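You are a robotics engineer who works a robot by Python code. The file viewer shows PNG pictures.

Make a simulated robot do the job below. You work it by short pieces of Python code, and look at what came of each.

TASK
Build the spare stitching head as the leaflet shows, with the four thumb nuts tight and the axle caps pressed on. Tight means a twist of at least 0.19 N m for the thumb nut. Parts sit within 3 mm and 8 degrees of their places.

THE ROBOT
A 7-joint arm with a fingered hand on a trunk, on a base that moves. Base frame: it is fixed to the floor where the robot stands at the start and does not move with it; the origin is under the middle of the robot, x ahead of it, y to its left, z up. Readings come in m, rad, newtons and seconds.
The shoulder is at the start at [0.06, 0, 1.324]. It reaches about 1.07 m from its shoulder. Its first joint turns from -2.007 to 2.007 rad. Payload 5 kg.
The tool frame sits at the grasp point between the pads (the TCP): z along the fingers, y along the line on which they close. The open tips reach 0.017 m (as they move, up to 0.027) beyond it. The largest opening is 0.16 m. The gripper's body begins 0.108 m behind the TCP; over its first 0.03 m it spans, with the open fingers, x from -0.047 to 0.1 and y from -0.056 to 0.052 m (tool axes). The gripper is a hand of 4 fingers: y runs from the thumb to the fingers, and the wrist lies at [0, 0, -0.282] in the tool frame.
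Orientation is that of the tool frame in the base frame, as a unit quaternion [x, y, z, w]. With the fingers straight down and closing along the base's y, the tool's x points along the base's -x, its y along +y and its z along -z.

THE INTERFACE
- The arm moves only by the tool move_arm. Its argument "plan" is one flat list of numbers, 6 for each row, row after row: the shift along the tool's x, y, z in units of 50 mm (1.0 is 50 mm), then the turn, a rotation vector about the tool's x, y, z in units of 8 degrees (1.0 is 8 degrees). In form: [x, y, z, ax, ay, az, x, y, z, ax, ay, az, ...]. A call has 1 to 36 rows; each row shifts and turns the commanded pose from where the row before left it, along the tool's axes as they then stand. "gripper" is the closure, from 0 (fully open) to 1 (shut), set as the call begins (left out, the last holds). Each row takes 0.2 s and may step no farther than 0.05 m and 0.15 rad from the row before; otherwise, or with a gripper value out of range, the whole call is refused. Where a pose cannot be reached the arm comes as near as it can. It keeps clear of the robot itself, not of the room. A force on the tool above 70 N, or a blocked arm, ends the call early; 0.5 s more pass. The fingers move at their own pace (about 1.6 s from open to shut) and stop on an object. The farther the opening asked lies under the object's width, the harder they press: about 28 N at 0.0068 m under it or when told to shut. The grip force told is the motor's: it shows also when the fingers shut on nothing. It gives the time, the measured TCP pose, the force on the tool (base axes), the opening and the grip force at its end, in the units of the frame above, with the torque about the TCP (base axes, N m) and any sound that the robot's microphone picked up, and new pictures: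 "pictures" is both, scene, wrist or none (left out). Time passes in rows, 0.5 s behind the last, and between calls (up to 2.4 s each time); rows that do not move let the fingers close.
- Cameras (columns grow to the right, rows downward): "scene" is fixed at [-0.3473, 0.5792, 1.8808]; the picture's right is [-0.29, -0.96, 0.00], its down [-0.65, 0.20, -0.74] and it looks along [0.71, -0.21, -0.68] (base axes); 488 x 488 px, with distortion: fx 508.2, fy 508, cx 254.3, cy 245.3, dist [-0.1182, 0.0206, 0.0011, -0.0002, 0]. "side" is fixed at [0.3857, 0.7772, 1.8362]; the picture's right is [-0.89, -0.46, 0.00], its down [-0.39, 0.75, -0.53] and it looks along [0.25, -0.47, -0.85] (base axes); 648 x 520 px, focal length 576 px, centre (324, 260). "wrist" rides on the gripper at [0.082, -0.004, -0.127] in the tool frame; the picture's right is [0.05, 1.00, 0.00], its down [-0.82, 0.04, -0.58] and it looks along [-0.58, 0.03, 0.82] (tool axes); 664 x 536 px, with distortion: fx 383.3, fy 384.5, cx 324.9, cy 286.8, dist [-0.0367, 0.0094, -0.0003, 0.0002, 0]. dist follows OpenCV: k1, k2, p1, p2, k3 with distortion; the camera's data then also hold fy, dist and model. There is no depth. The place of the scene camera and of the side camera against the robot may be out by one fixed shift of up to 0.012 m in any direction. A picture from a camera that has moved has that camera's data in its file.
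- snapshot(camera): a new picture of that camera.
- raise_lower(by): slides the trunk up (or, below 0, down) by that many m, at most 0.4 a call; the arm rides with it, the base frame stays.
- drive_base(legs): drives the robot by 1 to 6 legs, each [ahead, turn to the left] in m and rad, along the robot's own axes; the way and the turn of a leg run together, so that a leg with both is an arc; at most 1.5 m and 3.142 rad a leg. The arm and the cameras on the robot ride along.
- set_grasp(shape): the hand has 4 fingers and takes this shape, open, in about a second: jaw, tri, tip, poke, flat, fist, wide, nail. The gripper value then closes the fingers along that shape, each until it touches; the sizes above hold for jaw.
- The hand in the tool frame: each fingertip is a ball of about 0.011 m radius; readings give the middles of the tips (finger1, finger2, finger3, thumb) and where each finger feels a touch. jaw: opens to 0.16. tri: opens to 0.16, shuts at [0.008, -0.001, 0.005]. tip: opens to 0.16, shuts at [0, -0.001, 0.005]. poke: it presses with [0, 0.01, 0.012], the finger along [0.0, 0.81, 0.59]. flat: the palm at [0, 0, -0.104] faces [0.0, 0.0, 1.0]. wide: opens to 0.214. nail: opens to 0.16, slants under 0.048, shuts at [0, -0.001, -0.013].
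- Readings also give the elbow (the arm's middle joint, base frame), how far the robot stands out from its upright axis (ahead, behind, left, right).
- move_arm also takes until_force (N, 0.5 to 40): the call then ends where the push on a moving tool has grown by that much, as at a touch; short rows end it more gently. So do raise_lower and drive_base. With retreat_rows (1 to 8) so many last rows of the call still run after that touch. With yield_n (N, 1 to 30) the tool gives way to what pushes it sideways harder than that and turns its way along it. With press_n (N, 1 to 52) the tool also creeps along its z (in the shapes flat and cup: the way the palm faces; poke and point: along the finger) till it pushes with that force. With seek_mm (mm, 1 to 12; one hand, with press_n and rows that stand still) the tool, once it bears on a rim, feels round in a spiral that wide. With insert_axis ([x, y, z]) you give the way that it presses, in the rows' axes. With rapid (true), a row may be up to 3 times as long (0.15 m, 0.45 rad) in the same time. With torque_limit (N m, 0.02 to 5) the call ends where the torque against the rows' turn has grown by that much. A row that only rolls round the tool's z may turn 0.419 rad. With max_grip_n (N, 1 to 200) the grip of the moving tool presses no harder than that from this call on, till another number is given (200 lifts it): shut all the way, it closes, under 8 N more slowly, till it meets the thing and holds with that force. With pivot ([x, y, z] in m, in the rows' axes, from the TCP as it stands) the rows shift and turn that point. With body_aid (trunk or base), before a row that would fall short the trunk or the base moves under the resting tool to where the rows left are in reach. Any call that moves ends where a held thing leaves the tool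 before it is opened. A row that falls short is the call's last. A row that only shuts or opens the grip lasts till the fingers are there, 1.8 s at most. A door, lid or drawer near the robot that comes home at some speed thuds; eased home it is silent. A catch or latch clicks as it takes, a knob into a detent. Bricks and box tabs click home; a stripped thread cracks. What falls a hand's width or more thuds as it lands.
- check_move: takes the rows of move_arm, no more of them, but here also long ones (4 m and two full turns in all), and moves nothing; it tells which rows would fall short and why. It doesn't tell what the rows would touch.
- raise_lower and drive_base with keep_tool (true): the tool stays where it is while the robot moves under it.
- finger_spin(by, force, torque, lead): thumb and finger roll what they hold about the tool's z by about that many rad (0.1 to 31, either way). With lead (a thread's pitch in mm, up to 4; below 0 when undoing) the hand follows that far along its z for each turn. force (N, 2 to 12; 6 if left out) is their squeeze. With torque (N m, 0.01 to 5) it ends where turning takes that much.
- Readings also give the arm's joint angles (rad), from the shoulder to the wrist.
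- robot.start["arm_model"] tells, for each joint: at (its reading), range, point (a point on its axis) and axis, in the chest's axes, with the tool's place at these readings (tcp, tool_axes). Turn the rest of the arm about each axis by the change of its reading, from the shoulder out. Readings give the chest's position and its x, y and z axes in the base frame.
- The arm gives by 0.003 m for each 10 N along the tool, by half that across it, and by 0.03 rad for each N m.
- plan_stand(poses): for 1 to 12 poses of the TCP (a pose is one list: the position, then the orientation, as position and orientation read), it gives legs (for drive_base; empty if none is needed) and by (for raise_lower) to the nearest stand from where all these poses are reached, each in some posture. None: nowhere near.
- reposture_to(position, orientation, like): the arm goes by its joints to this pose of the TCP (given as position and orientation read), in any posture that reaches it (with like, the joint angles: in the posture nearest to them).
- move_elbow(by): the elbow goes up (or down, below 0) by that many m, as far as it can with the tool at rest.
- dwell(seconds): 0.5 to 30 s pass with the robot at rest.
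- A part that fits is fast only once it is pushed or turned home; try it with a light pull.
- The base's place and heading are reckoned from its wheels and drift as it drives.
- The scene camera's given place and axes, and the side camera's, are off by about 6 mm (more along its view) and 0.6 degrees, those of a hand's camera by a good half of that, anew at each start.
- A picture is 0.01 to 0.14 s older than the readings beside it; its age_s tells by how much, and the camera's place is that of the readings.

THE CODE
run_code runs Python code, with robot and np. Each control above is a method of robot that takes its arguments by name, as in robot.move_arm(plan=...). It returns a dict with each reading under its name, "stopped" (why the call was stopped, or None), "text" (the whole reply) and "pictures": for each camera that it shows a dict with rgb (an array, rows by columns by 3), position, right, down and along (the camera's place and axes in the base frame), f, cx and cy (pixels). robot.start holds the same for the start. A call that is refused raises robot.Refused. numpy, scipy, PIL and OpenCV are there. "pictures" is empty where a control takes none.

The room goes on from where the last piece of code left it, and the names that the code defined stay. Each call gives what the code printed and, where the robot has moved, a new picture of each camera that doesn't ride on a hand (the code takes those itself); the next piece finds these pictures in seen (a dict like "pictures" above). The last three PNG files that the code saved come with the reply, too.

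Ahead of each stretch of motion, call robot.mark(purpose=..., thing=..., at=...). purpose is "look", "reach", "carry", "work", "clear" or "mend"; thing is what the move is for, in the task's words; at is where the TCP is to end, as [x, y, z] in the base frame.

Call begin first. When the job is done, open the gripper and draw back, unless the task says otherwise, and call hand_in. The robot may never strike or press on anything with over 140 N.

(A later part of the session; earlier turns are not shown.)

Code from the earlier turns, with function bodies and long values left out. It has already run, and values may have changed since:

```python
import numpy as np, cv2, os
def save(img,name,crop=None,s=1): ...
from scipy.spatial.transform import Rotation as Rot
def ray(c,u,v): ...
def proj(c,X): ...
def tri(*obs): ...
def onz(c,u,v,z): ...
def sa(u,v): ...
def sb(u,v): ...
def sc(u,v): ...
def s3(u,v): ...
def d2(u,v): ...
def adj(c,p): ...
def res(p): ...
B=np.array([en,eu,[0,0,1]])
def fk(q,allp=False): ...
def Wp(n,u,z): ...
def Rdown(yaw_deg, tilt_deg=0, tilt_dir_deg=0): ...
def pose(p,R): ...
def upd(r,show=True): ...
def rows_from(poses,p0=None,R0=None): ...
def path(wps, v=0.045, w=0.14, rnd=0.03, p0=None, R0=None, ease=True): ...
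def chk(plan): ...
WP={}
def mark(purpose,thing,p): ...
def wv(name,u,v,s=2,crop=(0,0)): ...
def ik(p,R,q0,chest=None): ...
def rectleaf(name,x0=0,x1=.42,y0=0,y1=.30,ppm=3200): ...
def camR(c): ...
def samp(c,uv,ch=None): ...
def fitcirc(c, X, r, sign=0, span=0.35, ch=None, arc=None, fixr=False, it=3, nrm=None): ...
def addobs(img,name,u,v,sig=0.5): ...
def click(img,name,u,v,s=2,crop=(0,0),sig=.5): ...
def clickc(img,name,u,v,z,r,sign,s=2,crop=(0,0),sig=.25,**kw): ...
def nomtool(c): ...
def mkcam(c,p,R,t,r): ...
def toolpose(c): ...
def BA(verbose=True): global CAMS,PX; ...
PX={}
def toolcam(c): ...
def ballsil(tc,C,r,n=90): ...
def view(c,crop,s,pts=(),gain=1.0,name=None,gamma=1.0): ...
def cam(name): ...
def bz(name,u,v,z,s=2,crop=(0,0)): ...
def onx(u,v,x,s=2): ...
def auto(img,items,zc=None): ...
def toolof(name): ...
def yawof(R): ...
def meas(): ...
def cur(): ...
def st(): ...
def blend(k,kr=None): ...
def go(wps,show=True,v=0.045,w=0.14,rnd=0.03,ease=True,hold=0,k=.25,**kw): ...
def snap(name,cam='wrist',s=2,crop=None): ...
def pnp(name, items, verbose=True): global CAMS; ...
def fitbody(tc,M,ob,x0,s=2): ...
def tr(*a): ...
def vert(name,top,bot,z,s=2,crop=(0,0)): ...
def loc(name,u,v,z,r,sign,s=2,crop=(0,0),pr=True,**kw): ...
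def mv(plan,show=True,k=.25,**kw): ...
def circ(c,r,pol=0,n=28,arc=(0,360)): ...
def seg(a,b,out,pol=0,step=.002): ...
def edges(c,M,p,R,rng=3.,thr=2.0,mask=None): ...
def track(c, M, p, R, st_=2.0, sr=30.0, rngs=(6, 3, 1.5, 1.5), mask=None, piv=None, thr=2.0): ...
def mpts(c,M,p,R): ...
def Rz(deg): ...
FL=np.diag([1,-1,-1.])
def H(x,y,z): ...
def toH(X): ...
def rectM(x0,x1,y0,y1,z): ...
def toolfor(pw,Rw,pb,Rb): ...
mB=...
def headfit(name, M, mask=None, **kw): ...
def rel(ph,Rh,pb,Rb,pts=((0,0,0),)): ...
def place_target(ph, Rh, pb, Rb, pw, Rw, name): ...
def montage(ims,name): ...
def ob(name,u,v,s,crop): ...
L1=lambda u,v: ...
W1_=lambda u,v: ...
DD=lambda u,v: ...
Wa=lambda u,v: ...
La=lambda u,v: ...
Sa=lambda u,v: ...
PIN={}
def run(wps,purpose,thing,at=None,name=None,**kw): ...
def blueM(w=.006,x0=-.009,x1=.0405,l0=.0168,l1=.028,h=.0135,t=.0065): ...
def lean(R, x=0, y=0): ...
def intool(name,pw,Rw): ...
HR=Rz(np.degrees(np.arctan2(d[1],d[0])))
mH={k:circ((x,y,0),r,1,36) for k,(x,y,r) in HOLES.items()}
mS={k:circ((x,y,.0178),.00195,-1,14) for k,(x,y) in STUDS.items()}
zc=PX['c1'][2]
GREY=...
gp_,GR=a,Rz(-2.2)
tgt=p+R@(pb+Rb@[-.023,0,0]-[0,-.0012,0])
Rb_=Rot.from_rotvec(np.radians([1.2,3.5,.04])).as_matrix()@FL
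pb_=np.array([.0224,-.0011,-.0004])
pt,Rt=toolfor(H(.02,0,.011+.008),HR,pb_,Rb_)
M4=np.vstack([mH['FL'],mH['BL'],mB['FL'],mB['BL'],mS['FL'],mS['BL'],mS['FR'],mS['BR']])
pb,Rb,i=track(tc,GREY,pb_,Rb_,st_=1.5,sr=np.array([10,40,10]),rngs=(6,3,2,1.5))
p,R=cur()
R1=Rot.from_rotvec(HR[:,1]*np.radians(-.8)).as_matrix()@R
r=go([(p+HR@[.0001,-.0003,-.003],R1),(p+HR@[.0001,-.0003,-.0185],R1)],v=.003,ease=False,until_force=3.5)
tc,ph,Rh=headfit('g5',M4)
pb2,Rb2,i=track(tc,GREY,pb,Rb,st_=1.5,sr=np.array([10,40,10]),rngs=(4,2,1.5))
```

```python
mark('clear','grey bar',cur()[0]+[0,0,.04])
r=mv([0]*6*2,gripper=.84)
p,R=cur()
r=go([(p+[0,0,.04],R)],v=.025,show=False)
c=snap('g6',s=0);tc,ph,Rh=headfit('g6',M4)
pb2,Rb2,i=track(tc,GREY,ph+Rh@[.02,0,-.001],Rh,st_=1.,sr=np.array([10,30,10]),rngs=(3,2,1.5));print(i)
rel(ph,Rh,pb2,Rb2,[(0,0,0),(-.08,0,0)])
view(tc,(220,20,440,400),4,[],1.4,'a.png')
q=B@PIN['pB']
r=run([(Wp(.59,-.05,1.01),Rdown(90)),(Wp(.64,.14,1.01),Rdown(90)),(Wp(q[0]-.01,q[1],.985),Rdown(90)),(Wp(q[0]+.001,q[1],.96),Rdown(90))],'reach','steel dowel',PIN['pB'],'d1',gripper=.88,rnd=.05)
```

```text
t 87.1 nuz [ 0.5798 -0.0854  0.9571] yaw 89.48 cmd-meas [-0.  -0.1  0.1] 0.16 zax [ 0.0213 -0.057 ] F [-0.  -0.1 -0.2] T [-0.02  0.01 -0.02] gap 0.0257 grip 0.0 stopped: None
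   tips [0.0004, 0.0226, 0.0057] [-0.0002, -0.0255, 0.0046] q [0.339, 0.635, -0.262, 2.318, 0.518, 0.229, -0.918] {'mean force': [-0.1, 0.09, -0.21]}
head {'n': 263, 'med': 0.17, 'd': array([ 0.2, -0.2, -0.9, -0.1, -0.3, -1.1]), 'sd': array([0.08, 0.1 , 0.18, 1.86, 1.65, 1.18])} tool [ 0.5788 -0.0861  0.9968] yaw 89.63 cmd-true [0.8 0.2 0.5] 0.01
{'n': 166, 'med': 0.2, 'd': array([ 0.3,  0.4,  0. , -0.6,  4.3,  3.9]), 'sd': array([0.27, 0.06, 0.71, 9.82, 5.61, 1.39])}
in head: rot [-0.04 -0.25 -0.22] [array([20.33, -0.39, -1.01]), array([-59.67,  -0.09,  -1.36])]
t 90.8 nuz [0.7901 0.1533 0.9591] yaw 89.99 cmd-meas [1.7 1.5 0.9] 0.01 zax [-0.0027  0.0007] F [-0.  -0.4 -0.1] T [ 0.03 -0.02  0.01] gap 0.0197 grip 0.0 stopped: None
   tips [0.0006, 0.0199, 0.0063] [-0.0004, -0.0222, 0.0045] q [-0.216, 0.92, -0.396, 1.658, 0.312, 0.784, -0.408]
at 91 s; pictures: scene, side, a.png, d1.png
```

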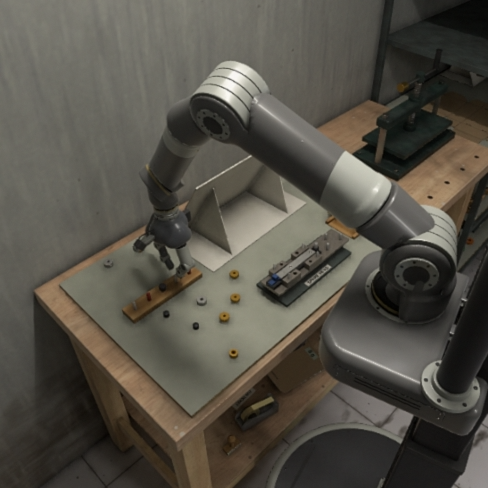

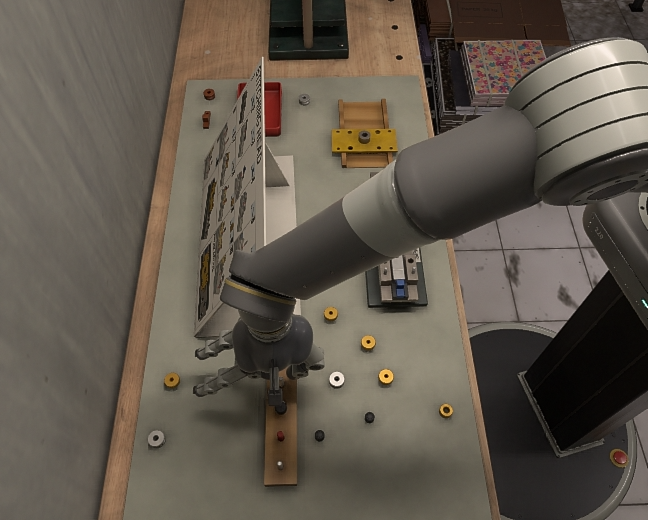

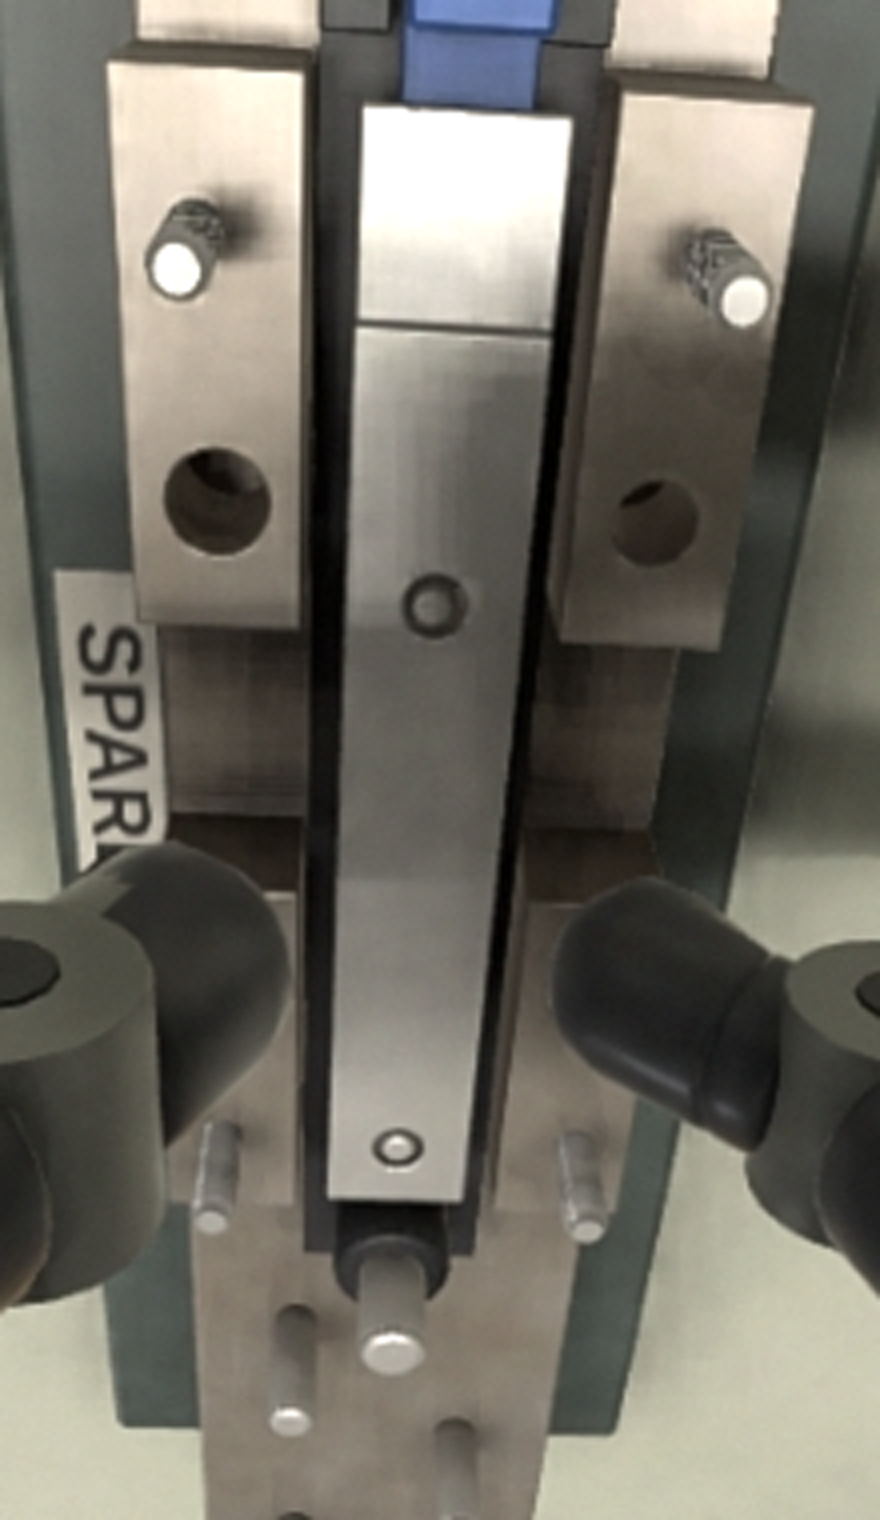

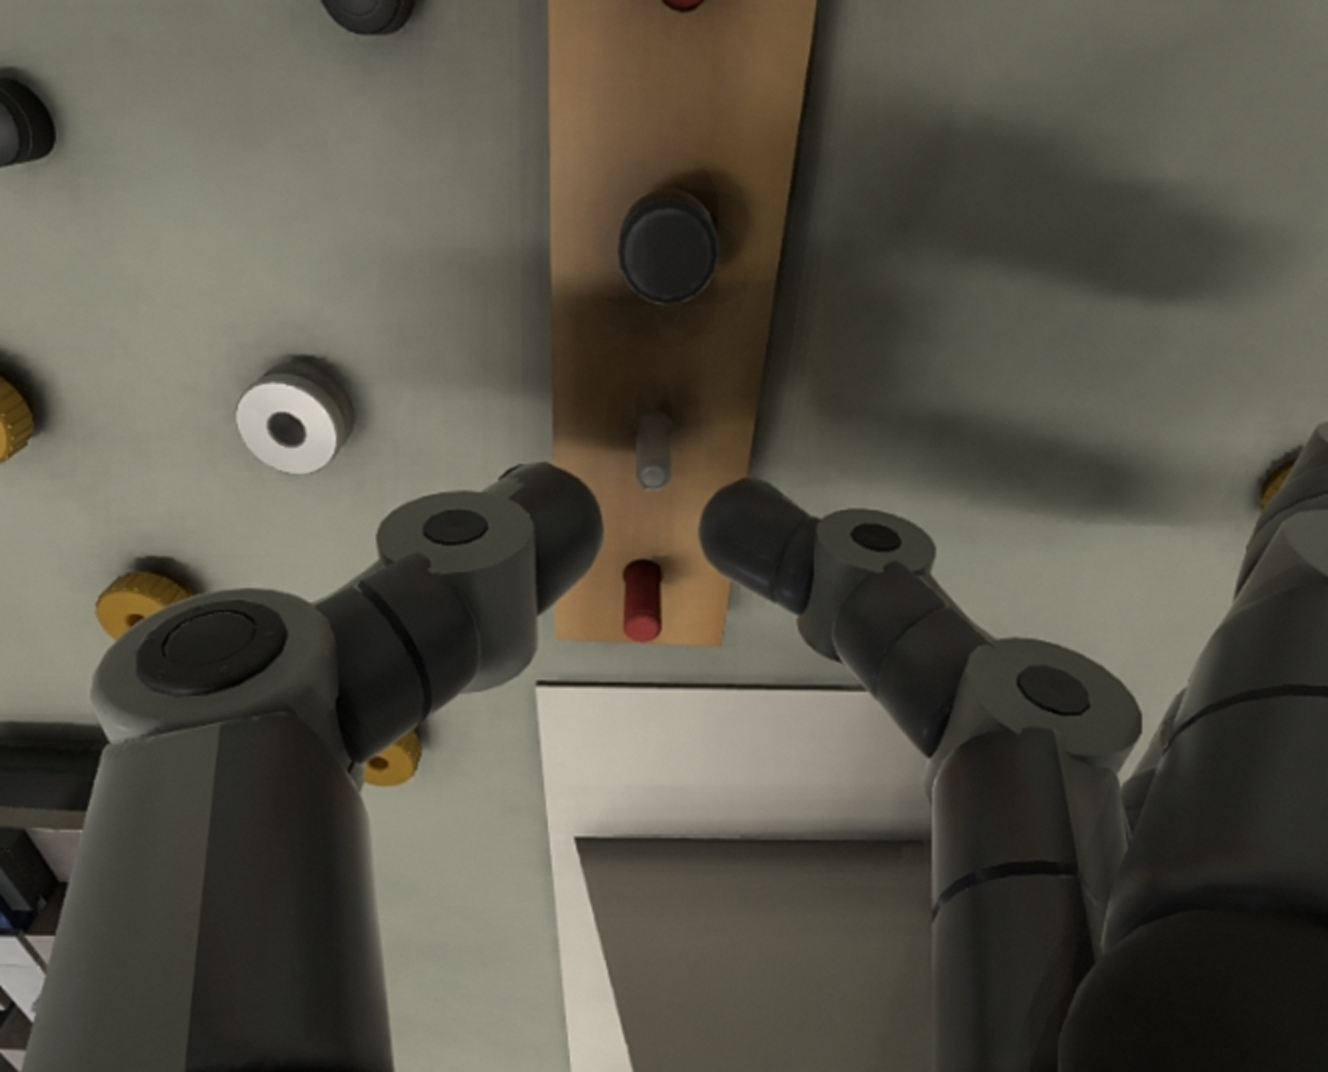

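```python
def cylM(c,p,R,r,z0,z1,top=True,bot=True,sides=None,pol=0,toprad=None,toppol=0):
    o=R.T@(np.array(c['position'])-p);a=np.degrees(np.arctan2(o[1],o[0]));h=np.degrees(np.arccos(min(r/np.hypot(o[0],o[1]),1)))
    M=[];zs=sides or (z0,z1)
    for s_ in(1,-1):
        d=np.array([np.cos(np.radians(a+s_*h)),np.sin(np.radians(a+s_*h)),0]);M.append(seg(d*r+[0,0,zs[0]],d*r+[0,0,zs[1]],d,pol,.001))
    if top: M.append(circ((0,0,z1),r,pol,max(int(r*3000),10),(a+h+10,a+360-h)))
    if bot: M.append(circ((0,0,z0),r,pol,max(int(r*3000),10),(a-h+15,a+h-5)))
    if toprad: M.append(circ((0,0,toprad[1]),toprad[0],toppol,max(int(toprad[0]*5000),14)))
    return np.vstack(M)
r1_=loc('d1',287,429,PX['r1'][2],.0046,1);print(B@PX['r1'])
X=loc('d1',653,475,.9333,.0027,-1);Xr=loc('d1',642,627,.9330,.0036,-1,ch=(1,0,0));Xk=loc('d1',668,258,.9269,.0085,0,span=.15)
c=cam('d1');M=cylM(c,X,B.T,.004,-.0255,-.0013,toprad=(.0027,0),toppol=-1)
p,R,i=track(c,M,X,B.T,st_=np.array([1,1,.2]),sr=np.array([20,20,.01]),rngs=(3,1.5));print(B@p,np.degrees(Rot.from_matrix(R@B).as_rotvec()),i)
view(c,(290,85,375,330),6,[(mpts(c,M,p,R),(255,0,0))],1.8,'a.png')
```

```text
d1 [0.6976 0.1487 0.9053] d 9.72 err 0.03 moved 0.6px
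[0.6981 0.1481 0.9053]
d1 [0.7903 0.1551 0.9333] d 4.97 err 0.05 moved 0.4px
d1 [0.7899 0.1119 0.933 ] d 7.99 err 0.06 moved 0.2px
d1 [0.7909 0.1998 0.9269] d 17.68 err 0.13 moved 0.5px
[0.7904 0.1552 0.9333] [ 0.3212 -0.3561  0.    ] {'n': 84, 'med': 0.21, 'd': array([-0. ,  0.2, -0. ,  5.6, -6.2,  0. ]), 'sd': array([ 0.16,  0.2 ,  0.2 , 16.08, 13.2 ,  0.01])}
at 91 s; pictures: a.png
```

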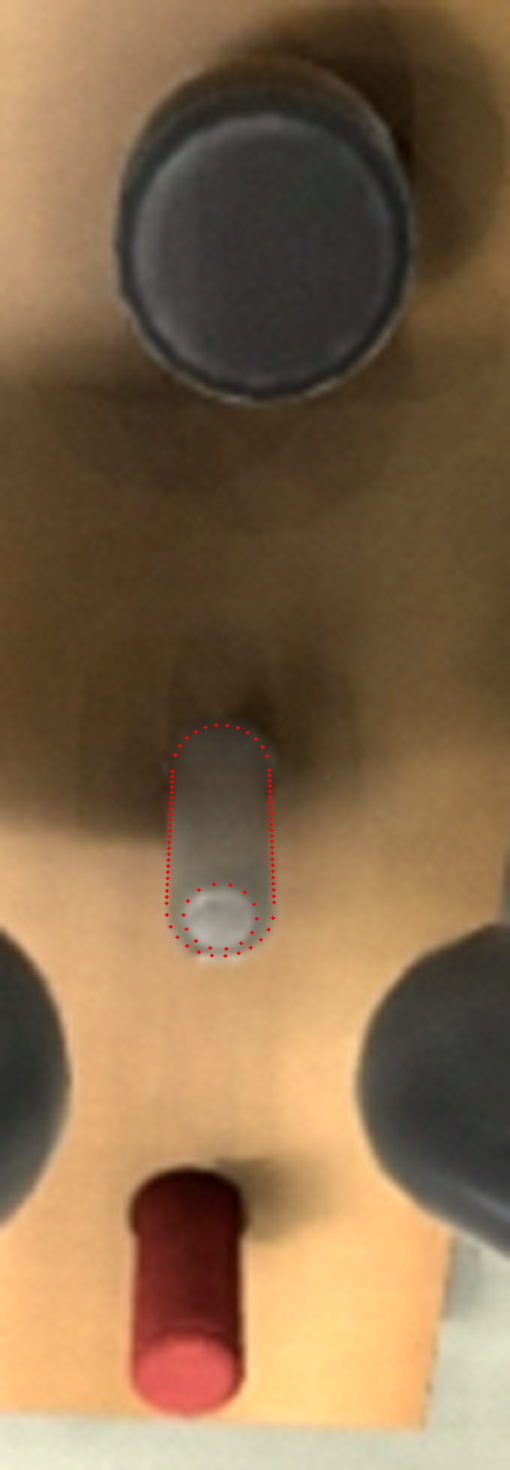

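```python
def aim(name,X,off=(0,-.0015,0),R=None,k=.5):
    # command that puts world point X (as seen in picture name) at tool offset off
    p,Rm=toolof(name) if name in CAMS else toolpose(WP[name]);pc,Rc=WP[name]['cmd'];R=Rc if R is None else R
    return np.array(X)-R@np.array(off,float)+k*(pc-p),R
g,R=aim('d1',p,(0,-.0015,-.001));print(B@g)
r=go([(g+[0,0,.012],R),(g,R)],v=.01)
c=snap('d2',s=0);tc=toolcam(c)
pb,Rb=intool('d2',p,B.T);M=cylM(tc,pb,Rb,.004,-.0255,-.0013,toprad=(.0027,0),toppol=-1)
pb,Rb,i=track(tc,M,pb,Rb,st_=np.array([1,1,.3]),sr=np.array([5,5,.01]),rngs=(4,2,1.5));print(pb,i)
view(tc,(270,190,380,310),6,[(mpts(tc,M,pb,Rb),(255,0,0))],1.8,'a.png')
```

```text
[0.7923 0.1557 0.9326]
t 91.9 nuz [0.7912 0.1554 0.9337] yaw 89.83 cmd-meas [ 1.1  0.2 -1.1] 0.17 zax [-0.0037  0.0025] F [ 0.1 -0.8  0.8] T [0.03 0.04 0.01] gap 0.0197 grip 0.0 stopped: None
   tips [0.0006, 0.0199, 0.0063] [-0.0004, -0.0222, 0.0045] q [-0.206, 0.967, -0.374, 1.642, 0.34, 0.74, -0.401] 
[-0.0019 -0.0001  0.0002] {'n': 86, 'med': 0.25, 'd': array([-0.8,  0.3, -0.1,  1.1,  0.6,  0. ]), 'sd': array([0.28, 0.09, 0.29, 4.54, 4.95, 0.01])}
at 92 s; pictures: scene, side, a.png
```

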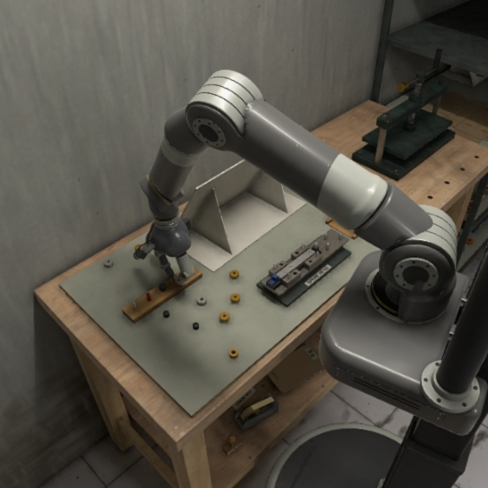

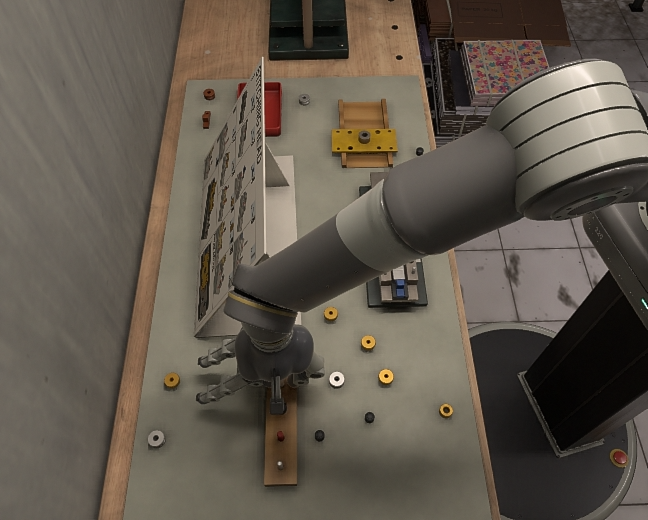

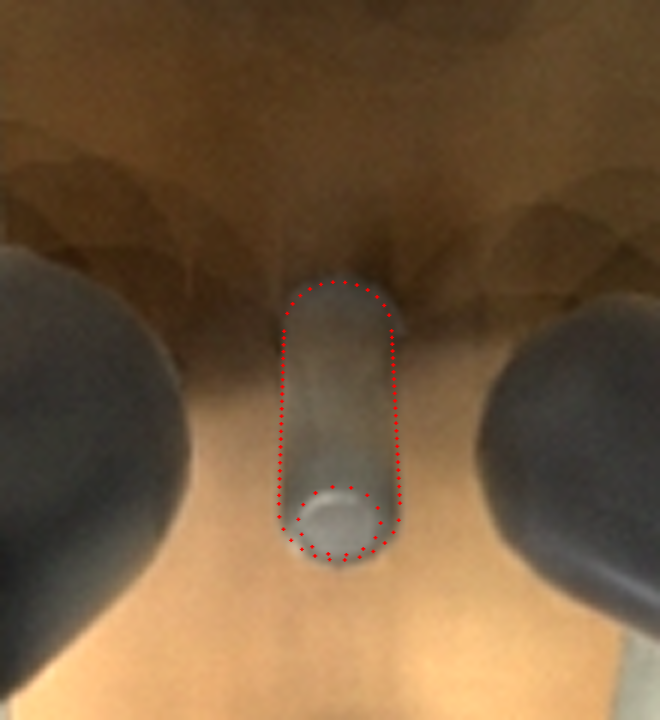

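```python
p,R=cur()
mark('carry','steel dowel',H(.031,-.0235,.02))
r=go([(p+R@[-.0016,.0008,.001],R)],show=False,ease=False)
r=mv([0]*6*2,gripper=1,max_grip_n=8)
p,R=cur();r=go([(p+[0,0,.014],R),(p+[0,0,.04],R)],v=.012)
c=snap('d3',s=0);tc=toolcam(c)
view(tc,(270,170,380,310),7,[],1.8,'a.png')
sd=robot.snapshot(camera='scene')['pictures']['scene'];view(sd,(130,215,210,300),10,gain=1.6,name='b.png')
```

```text
t 94.1 nuz [0.794  0.1546 0.9306] yaw 89.83 cmd-meas [-0.9 -0.5  0.9] 0.09 zax [-0.002   0.0035] F [ 1.5  0.4 -0.5] T [ 0.02 -0.    0.02] gap 0.0062 grip 7.3 stopped: None
   tips [-0.0003, 0.0109, 0.0051] [0.0001, -0.0154, 0.0032] q [-0.202, 0.97, -0.372, 1.637, 0.342, 0.738, -0.405] {'mean force': [0.26, 0.1, 0.16], 'touch': [None, [0.0006, 0.0026, 0.0064], None, [-0.0001, -0.0045, 0.0033]]}
t 95.5 nuz [0.7946 0.1569 0.972 ] yaw 89.83 cmd-meas [-1.5 -2.8 -0.5] 0.09 zax [-0.002   0.0035] F [ 0.4 -0.   0.4] T [-0.01  0.    0.01] gap 0.0053 grip 7.9 stopped: None
   tips [-0.0003, 0.0109, 0.0051] [0.0001, -0.0154, 0.0032] q [-0.223, 0.897, -0.4, 1.656, 0.291, 0.803, -0.398] {'touch': [None, [0.0003, 0.0022, 0.0064], None, [0.0005, -0.0048, 0.0042]]}
at 95 s; pictures: scene, side, a.png, b.png
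```

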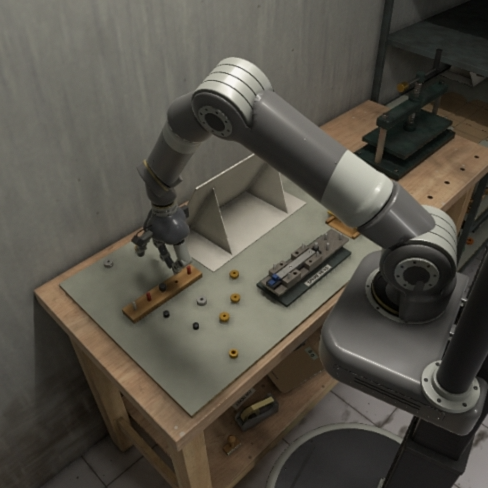

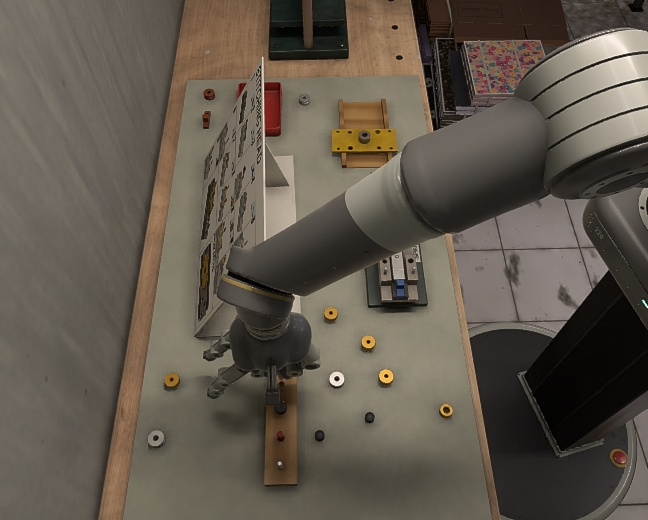

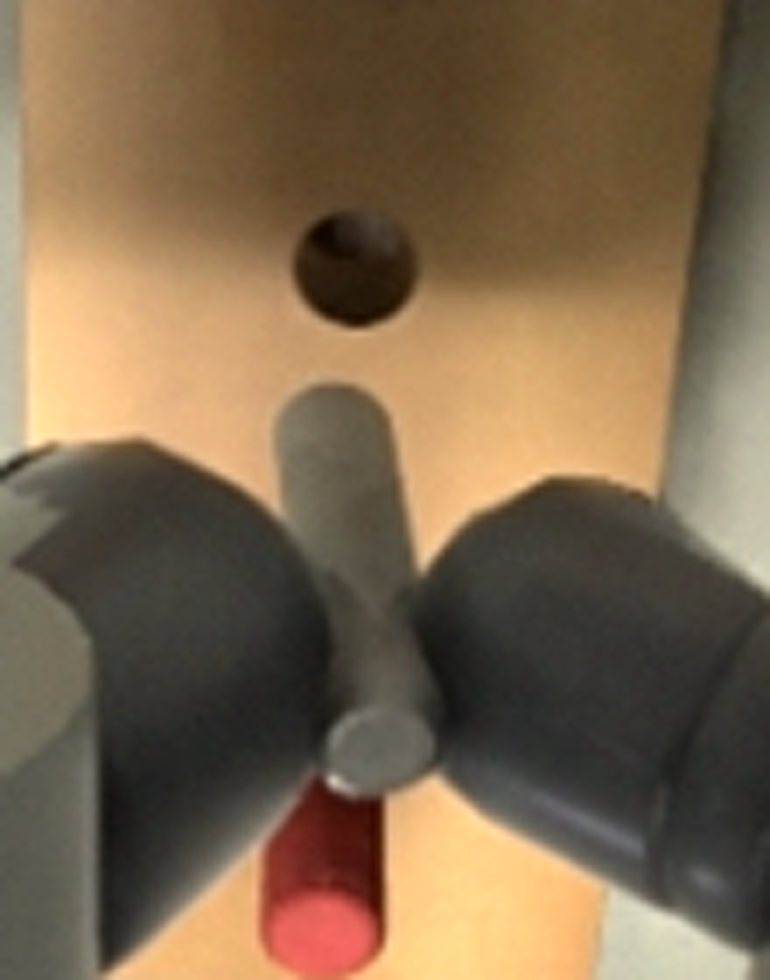

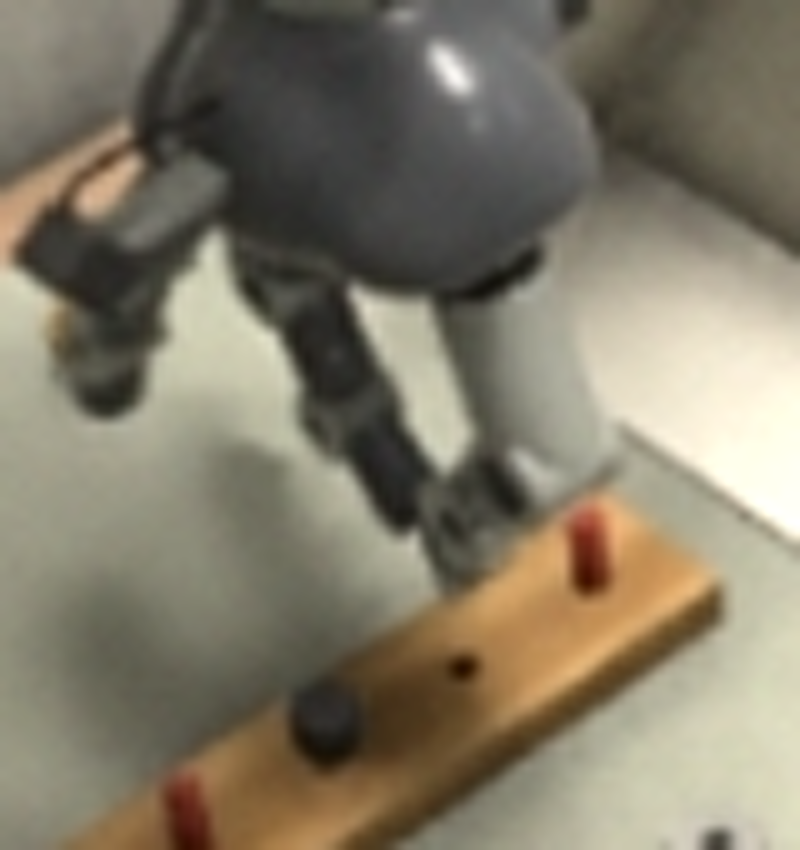

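```python
def dowelM(c,p,R,r,L,ch=.0012,sides=None,top=True):
    M=cylM(c,p,R,r,-L+ch,-ch,bot=True,top=top,sides=sides or (-L+ch,-.016),toprad=(r-ch,0) if top else None,toppol=0)
    return M
def fitdowel(tc,pb,Rb,r,L,st_=1.,sr=(60,60,.01),rngs=(5,3,1.5),**kw):
    for it in range(2):
        M=dowelM(tc,pb,Rb,r,L,**kw)
        p_,R_,i=track(tc,M,pb,Rb,st_=st_,sr=np.array(sr),rngs=rngs)
        if it==0: M0=dowelM(tc,p_,R_,r,L,**kw);p_,R_,i=track(tc,M0,pb,Rb,st_=st_,sr=np.array(sr),rngs=rngs);break
    return p_,R_,i,M0
Rb0=Rot.from_rotvec(np.radians([6,0,0])).as_matrix()@FL
for L in(.032,.034,.036,.038):
    p_,R_,i,M=fitdowel(tc,np.array([0,0,-.002]),Rb0,.004,L,st_=np.array([1,1,.4]))
    print(L,p_,np.degrees(Rot.from_matrix(R_@FL).as_rotvec()),p_+R_@[0,0,-L],i)
p_,R_,i,M=fitdowel(tc,np.array([0,0,-.002]),Rb0,.004,.036,st_=np.array([1,1,.4]))
view(tc,(290,190,360,300),10,[(mpts(tc,M,p_,R_),(255,0,0))],1.8,'a.png')
Xh=loc('d3',356,267,.9075,.0047,1,s=7,crop=(270,170))
```

```text
0.032 [-0.0003 -0.0011 -0.002 ] [ 6.1113  5.1768 -0.2713] [ 0.0026 -0.0045  0.0296] {'n': 65, 'med': 0.3, 'd': array([-0.3, -1.1, -0. ,  2. , 90.4,  0. ]), 'sd': array([ 0.37,  0.24,  0.39, 10.37, 13.71,  0.01])}
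0.034 [-0.0005 -0.001  -0.0021] [ 5.7854  3.5781 -0.1875] [ 0.0016 -0.0044  0.0317] {'n': 67, 'med': 0.27, 'd': array([-0.5, -1. , -0.1, -3.7, 62.5,  0. ]), 'sd': array([ 0.36,  0.22,  0.38,  9.36, 11.97,  0.01])}
0.036 [-0.0005 -0.001  -0.0021] [ 5.2313  1.5929 -0.0835] [ 0.0005 -0.0043  0.0338] {'n': 71, 'med': 0.19, 'd': array([ -0.5,  -1. ,  -0.1, -13.4,  27.8,   0. ]), 'sd': array([0.35, 0.22, 0.38, 8.56, 9.99, 0.01])}
0.038 [-0.0005 -0.0011 -0.002 ] [ 4.7323 -0.1088  0.0057] [-0.0006 -0.0043  0.0358] {'n': 75, 'med': 0.14, 'd': array([ -0.5,  -1.1,  -0. , -22.1,  -1.9,  -0. ]), 'sd': array([0.33, 0.21, 0.38, 7.59, 8.64, 0.01])}
d3 [0.7912 0.155  0.9075] d 9.35 err 0.03 moved 0.3px
at 95 s; pictures: a.png
```

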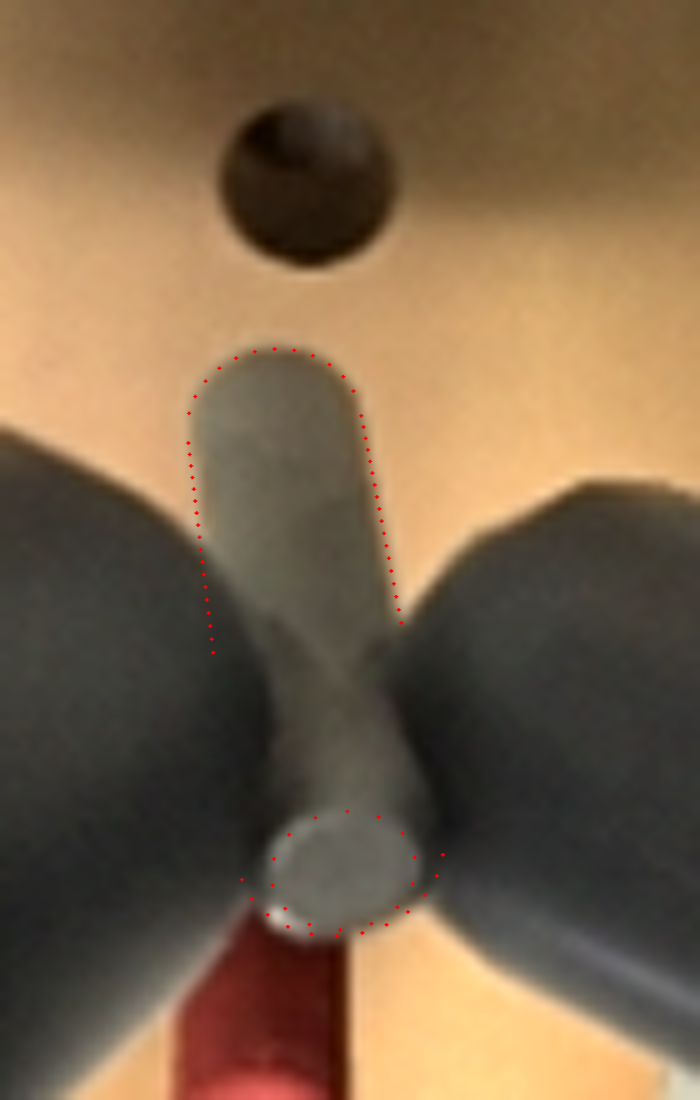

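```python
LD=.038
pb,Rb,i,M=fitdowel(tc,np.array([0,0,-.002]),Rb0,.004,LD,st_=np.array([1,1,.4]))
def upright(Rb,yaw):
    # tool orientation with this yaw that makes the held body's z axis vertical
    R=Rdown(yaw);a=R@Rb[:,2];ax=np.cross(a,[0,0,1.]);s=np.linalg.norm(ax)
    return Rot.from_rotvec(ax/max(s,1e-9)*np.arcsin(s)).as_matrix()@R
Rt=upright(Rb,89.5);pt=H(.031,-.0235,.005+LD)-Rt@pb;print(B@pt,B@Rt[:,2])
p,R=cur()
r=run([(Wp(.74,.15,1.02),R),(Wp(.62,.11,1.035),Rt),(pt+[0,0,.03],Rt),(pt,Rt)],'carry','steel dowel',pt-[0,0,.02],'d4',rnd=.04)
M5=np.vstack([mH['FL'],mH['BL'],mH['BR'],mH['FR'],mB['FL'],mB['BL'],mS['FL'],mS['BL']])
```

```text
[ 0.6041 -0.0519  0.9944] [ 0.0825  0.0012 -0.9966]
t 97.9 nuz [ 0.6065 -0.0529  0.994 ] yaw 89.78 cmd-meas [-2.3  1.   0.4] -0.28 zax [0.0803 0.005 ] F [-0.5 -0.7  0. ] T [-0.01 -0.02  0.02] gap 0.0052 grip 8.3 stopped: None
   tips [-0.0003, 0.0109, 0.0051] [0.0001, -0.0154, 0.0032] q [0.312, 0.531, -0.243, 2.325, 0.52, 0.309, -0.925] {'touch': [None, [-0.0012, 0.0026, 0.0052], None, [-0.0002, -0.0048, 0.0037]]}
at 98 s; pictures: scene, side, d4.png
```

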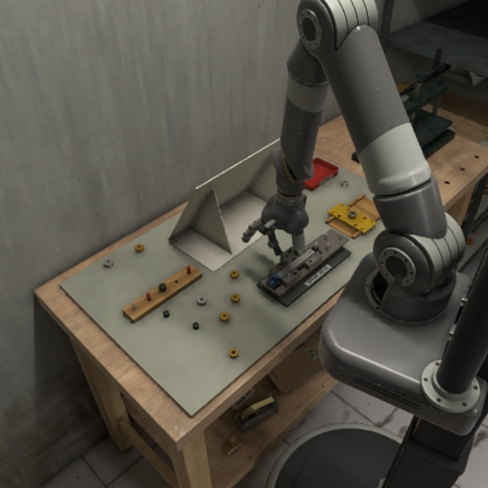

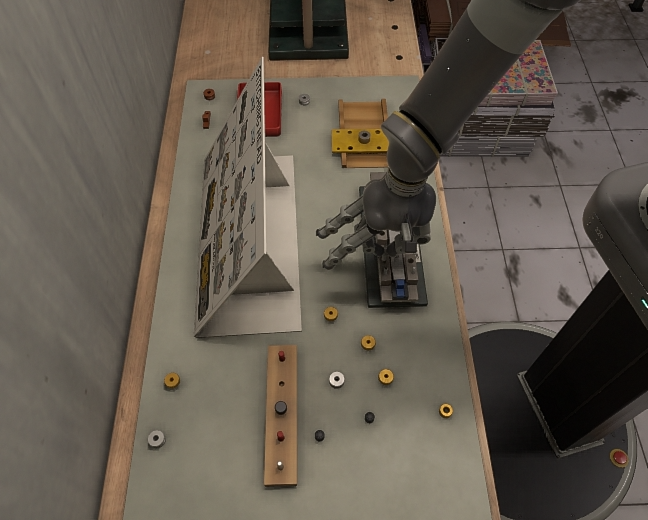

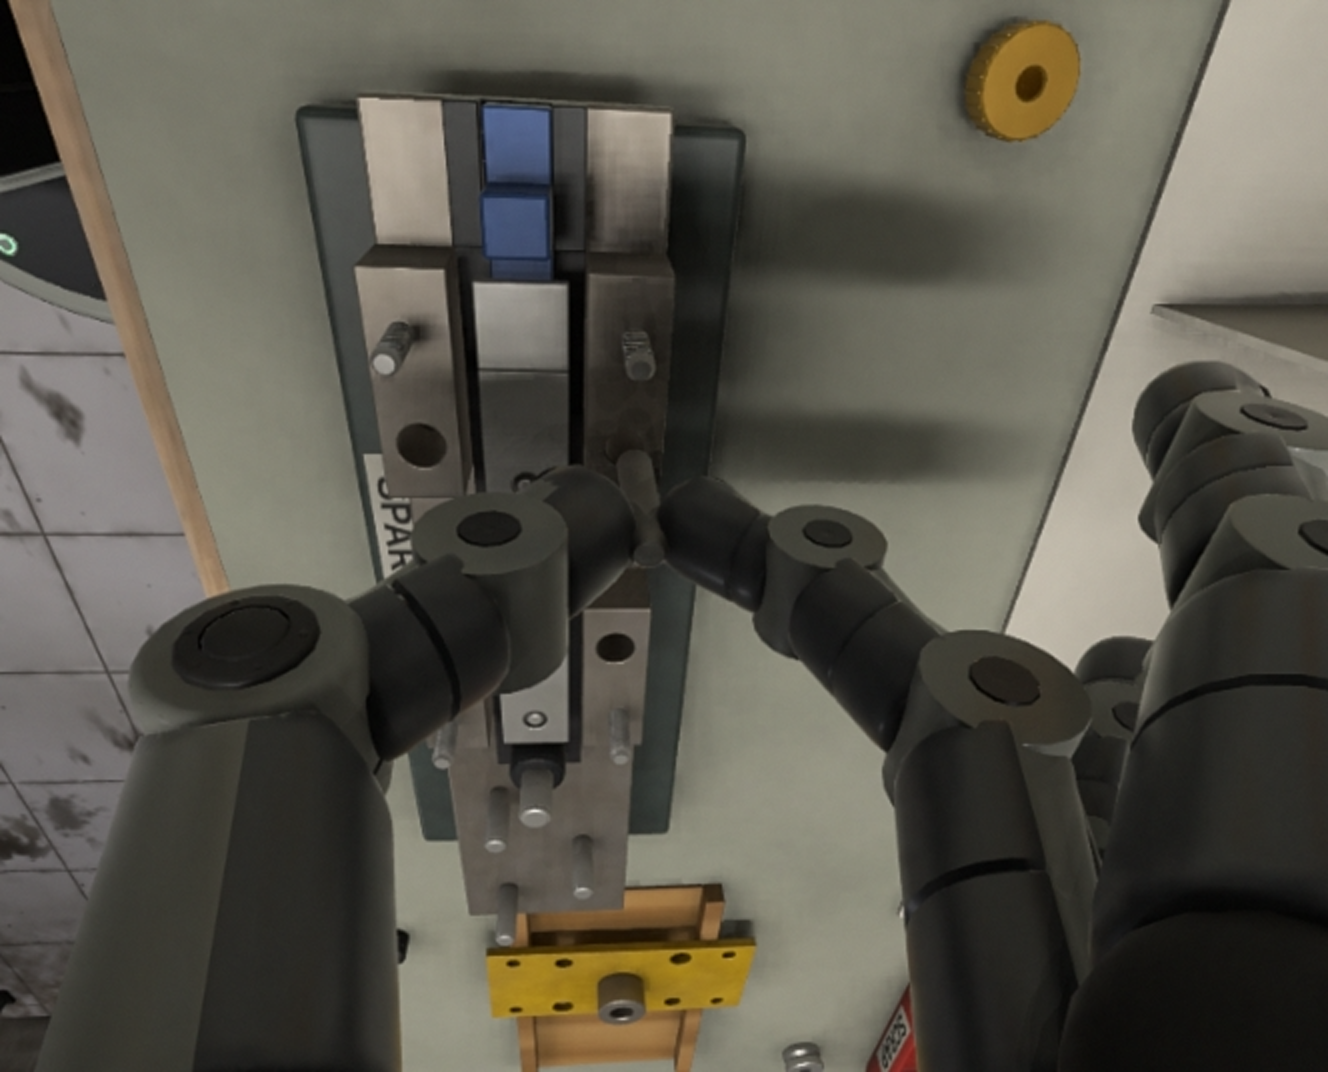

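```python
M5=np.vstack([mH['FL'],mH['BR'],mB['FL'],mB['BL'][mB['BL'][:,0]>.04],mS['FL'],mS['BR']])
tc,ph,Rh=headfit('d4',M5)
pb2,Rb2,i,M=fitdowel(tc,pb,Rb,.004,LD,st_=np.array([.3,.3,.2]),sr=(15,15,.01),rngs=(2,1.5));print(pb2,np.degrees(Rot.from_matrix(Rb2@FL).as_rotvec()),i)
rel(ph,Rh,pb2,Rb2,[(0,0,-LD),(0,0,0)]);rel(ph,Rh,pb,Rb,[(0,0,-LD),(0,0,0)])
montage([view(tc,(290,190,350,300),10,[(mpts(tc,M,pb2,Rb2),(255,0,0)),(mpts(tc,mH['BL'],ph,Rh),(0,255,0))],2.5),view(tc,(290,190,350,300),10,[],2.5)],'a.png')
```

```text
head {'n': 206, 'med': 0.25, 'd': array([ 1. , -0.3, -0.3,  0.3,  0.2, -0.6]), 'sd': array([0.15, 0.13, 0.32, 1.9 , 1.83, 1.61])} tool [ 0.6064 -0.0535  0.9939] yaw 89.86 cmd-true [-1.7  1.4  0.4] -0.28
[-0.0005 -0.0011 -0.0021] [ 4.9518  0.0399 -0.0006] {'n': 74, 'med': 0.24, 'd': array([-0. ,  0. , -0. ,  3.8,  2.6,  0. ]), 'sd': array([0.19, 0.16, 0.19, 5.98, 7.11, 0.01])}
in head: rot [ 0.24 -0.36  0.38] [array([ 29.58, -25.69,   4.52]), array([ 29.34, -25.85,  42.52])]
in head: rot [ 0.02 -0.21  0.37] [array([ 29.53, -25.8 ,   4.5 ]), array([ 29.39, -25.82,  42.5 ])]
[600, 600]
at 98 s; pictures: a.png
```

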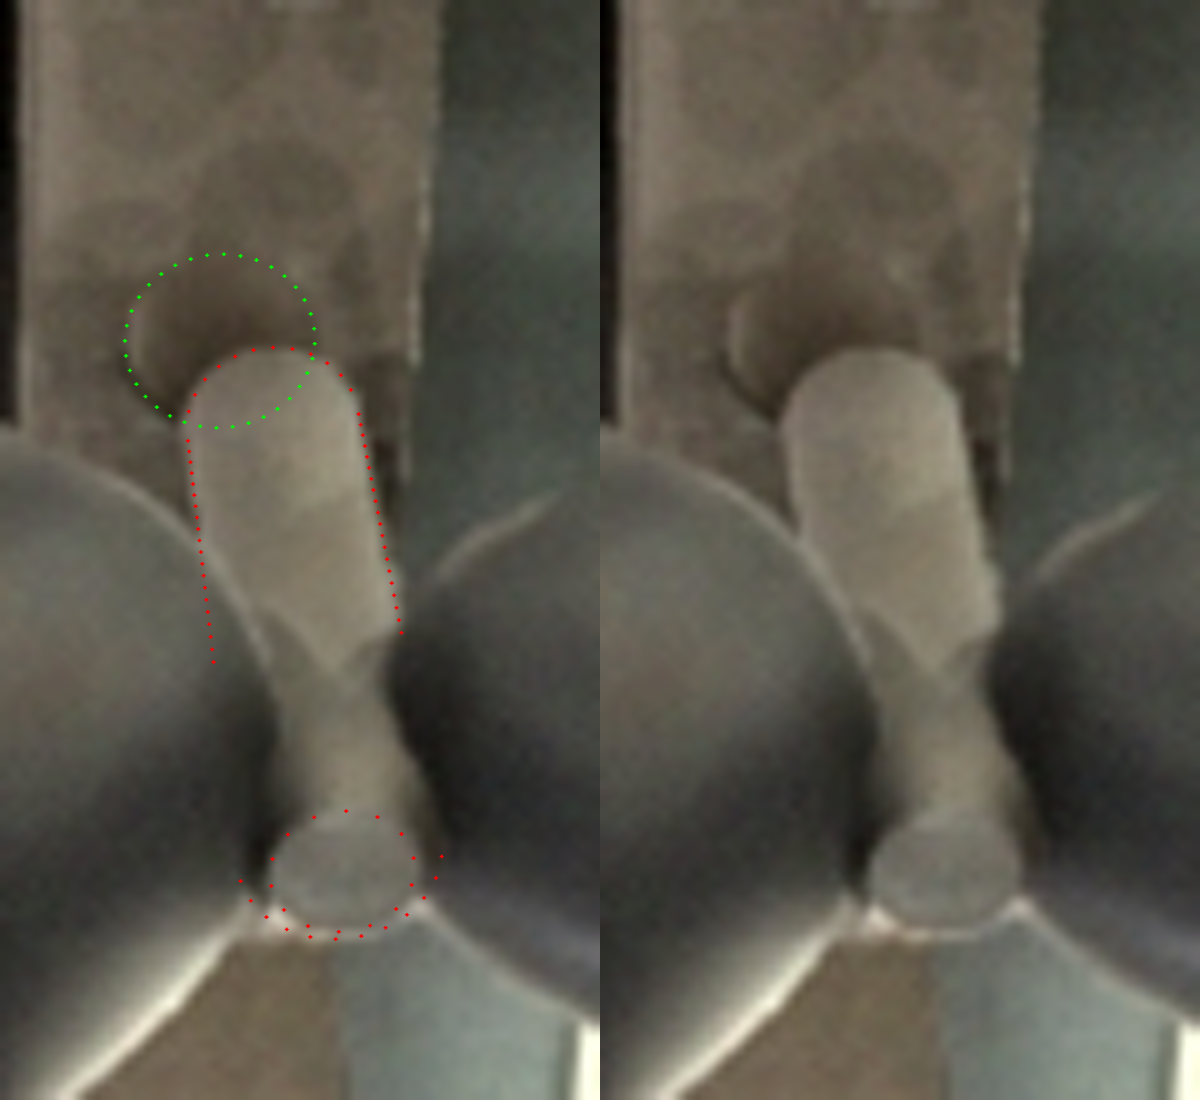

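```python
def errH(ph,Rh,pb,Rb,pt,target): return np.array(target,float)-Rh.T@(pb+Rb@np.array(pt,float)-ph)
e=errH(ph,Rh,pb,Rb,(0,0,-LD),(.031,-.0235,.002));p,R=cur()
r=go([(p+HR@e,R)],k=0,v=.003,ease=False)
snap('d5',s=0);tc,ph,Rh=headfit('d5',M5);print(errH(ph,Rh,pb,Rb,(0,0,-LD),(.031,-.0235,.0))*1000)
view(tc,(290,190,350,300),10,[(mpts(tc,mH['BL'],ph,Rh),(0,255,0))],2.5,'a.png')
```

```text
t 98.8 nuz [ 0.6014 -0.0514  0.9921] yaw 89.63 cmd-meas [ 1.1  0.7 -0.3] -0.05 zax [0.0803 0.0049] F [-0.6  0.1 -1.1] T [0.01 0.   0.01] gap 0.0052 grip 8.0 stopped: None
   tips [-0.0003, 0.0109, 0.0051] [0.0001, -0.0154, 0.0032] q [0.323, 0.531, -0.229, 2.337, 0.532, 0.291, -0.927] {'touch': [None, [-0.001, 0.0032, 0.0048], None, [0.0002, -0.0049, 0.0044]]}
head {'n': 201, 'med': 0.25, 'd': array([ 0.8, -1. , -0.7,  0.5,  0.7, -0.2]), 'sd': array([0.16, 0.11, 0.29, 1.89, 1.79, 1.55])} tool [ 0.6025 -0.0514  0.9914] yaw 89.83 cmd-true [-0.   0.7  0.4] -0.26
[-0.6289 -1.7098 -1.9661]
at 99 s; pictures: scene, side, a.png
```

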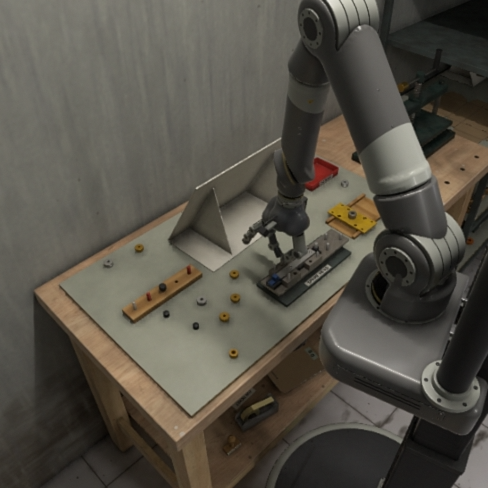

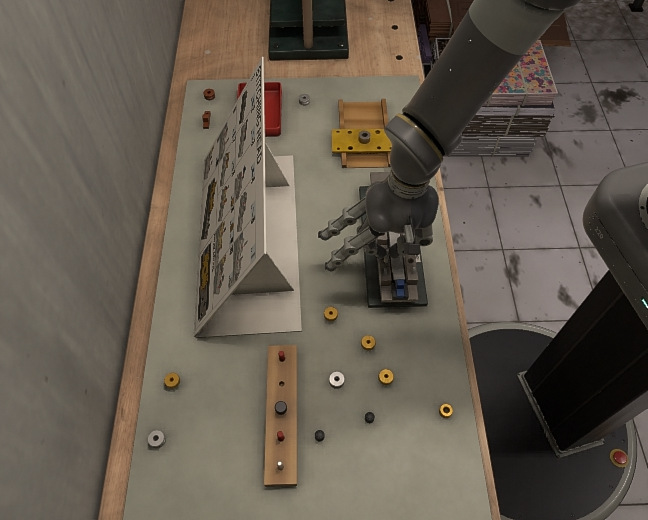

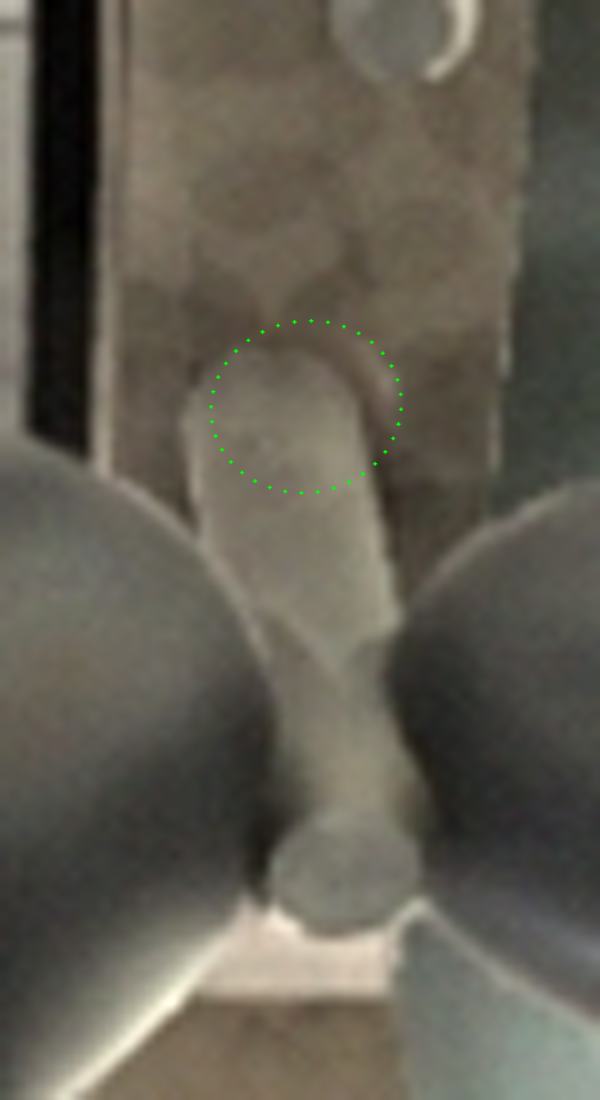

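```python
p,R=cur();p1=p+HR@[-.0009,-.0016,-.0005]
plan=rows_from([(p1,R),(p1-[0,0,.0008],R),(p1-[0,0,.0023],R)]+[(p1-[0,0,.0023+.003*k],R) for k in range(1,8)])
r=mv(plan,until_force=3,k=.3)
snap('d6',s=0);tc,ph,Rh=headfit('d6',M5)
pb2,Rb2,i,M=fitdowel(tc,pb,Rb,.004,LD,st_=np.array([.5,.5,.5]),sr=(15,15,.01),rngs=(2,1.5),sides=(-.022,-.016))
print(errH(ph,Rh,pb,Rb,(0,0,-LD),(.031,-.0235,.0))*1000)
view(tc,(250,170,400,320),6,[(mpts(tc,mH['BL'],ph,Rh),(0,255,0))],2.5,'a.png')
```

```text
t 101.4 nuz [ 0.6035 -0.0516  0.9738] yaw 89.69 cmd-meas [ 0.5  0.  -5.8] -0.11 zax [0.0803 0.0049] F [-1.   0.2  3. ] T [-0.    0.06  0.01] gap 0.0033 grip 8.3 stopped: stopped in row 10: the force on the tool changed by as much as was asked; the commanded pose now lies on the row's line, as far along as the tool got
   tips [-0.0003, 0.0109, 0.0051] [0.0002, -0.0149, 0.0039] q [0.375, 0.581, -0.171, 2.323, 0.572, 0.237, -0.942] {'touch': [None, [-0.0009, 0.0022, 0.0066], None, [-0.001, -0.0078, 0.0089]], 'stopped in row 10': "the force on the tool changed by as much as was asked; the commanded pose now lies on the row's line, as far along as the tool got"}
head {'n': 195, 'med': 0.29, 'd': array([ 0.7, -0.1, -0.7,  0.5,  0.5, -0.7]), 'sd': array([0.16, 0.1 , 0.28, 1.89, 1.79, 1.54])} tool [ 0.6038 -0.0519  0.9727] yaw 89.82 cmd-true [-0.2  0.3  1.1] -0.21
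[-0.083  -0.4274 16.6975]
at 101 s; pictures: scene, side, a.png
```

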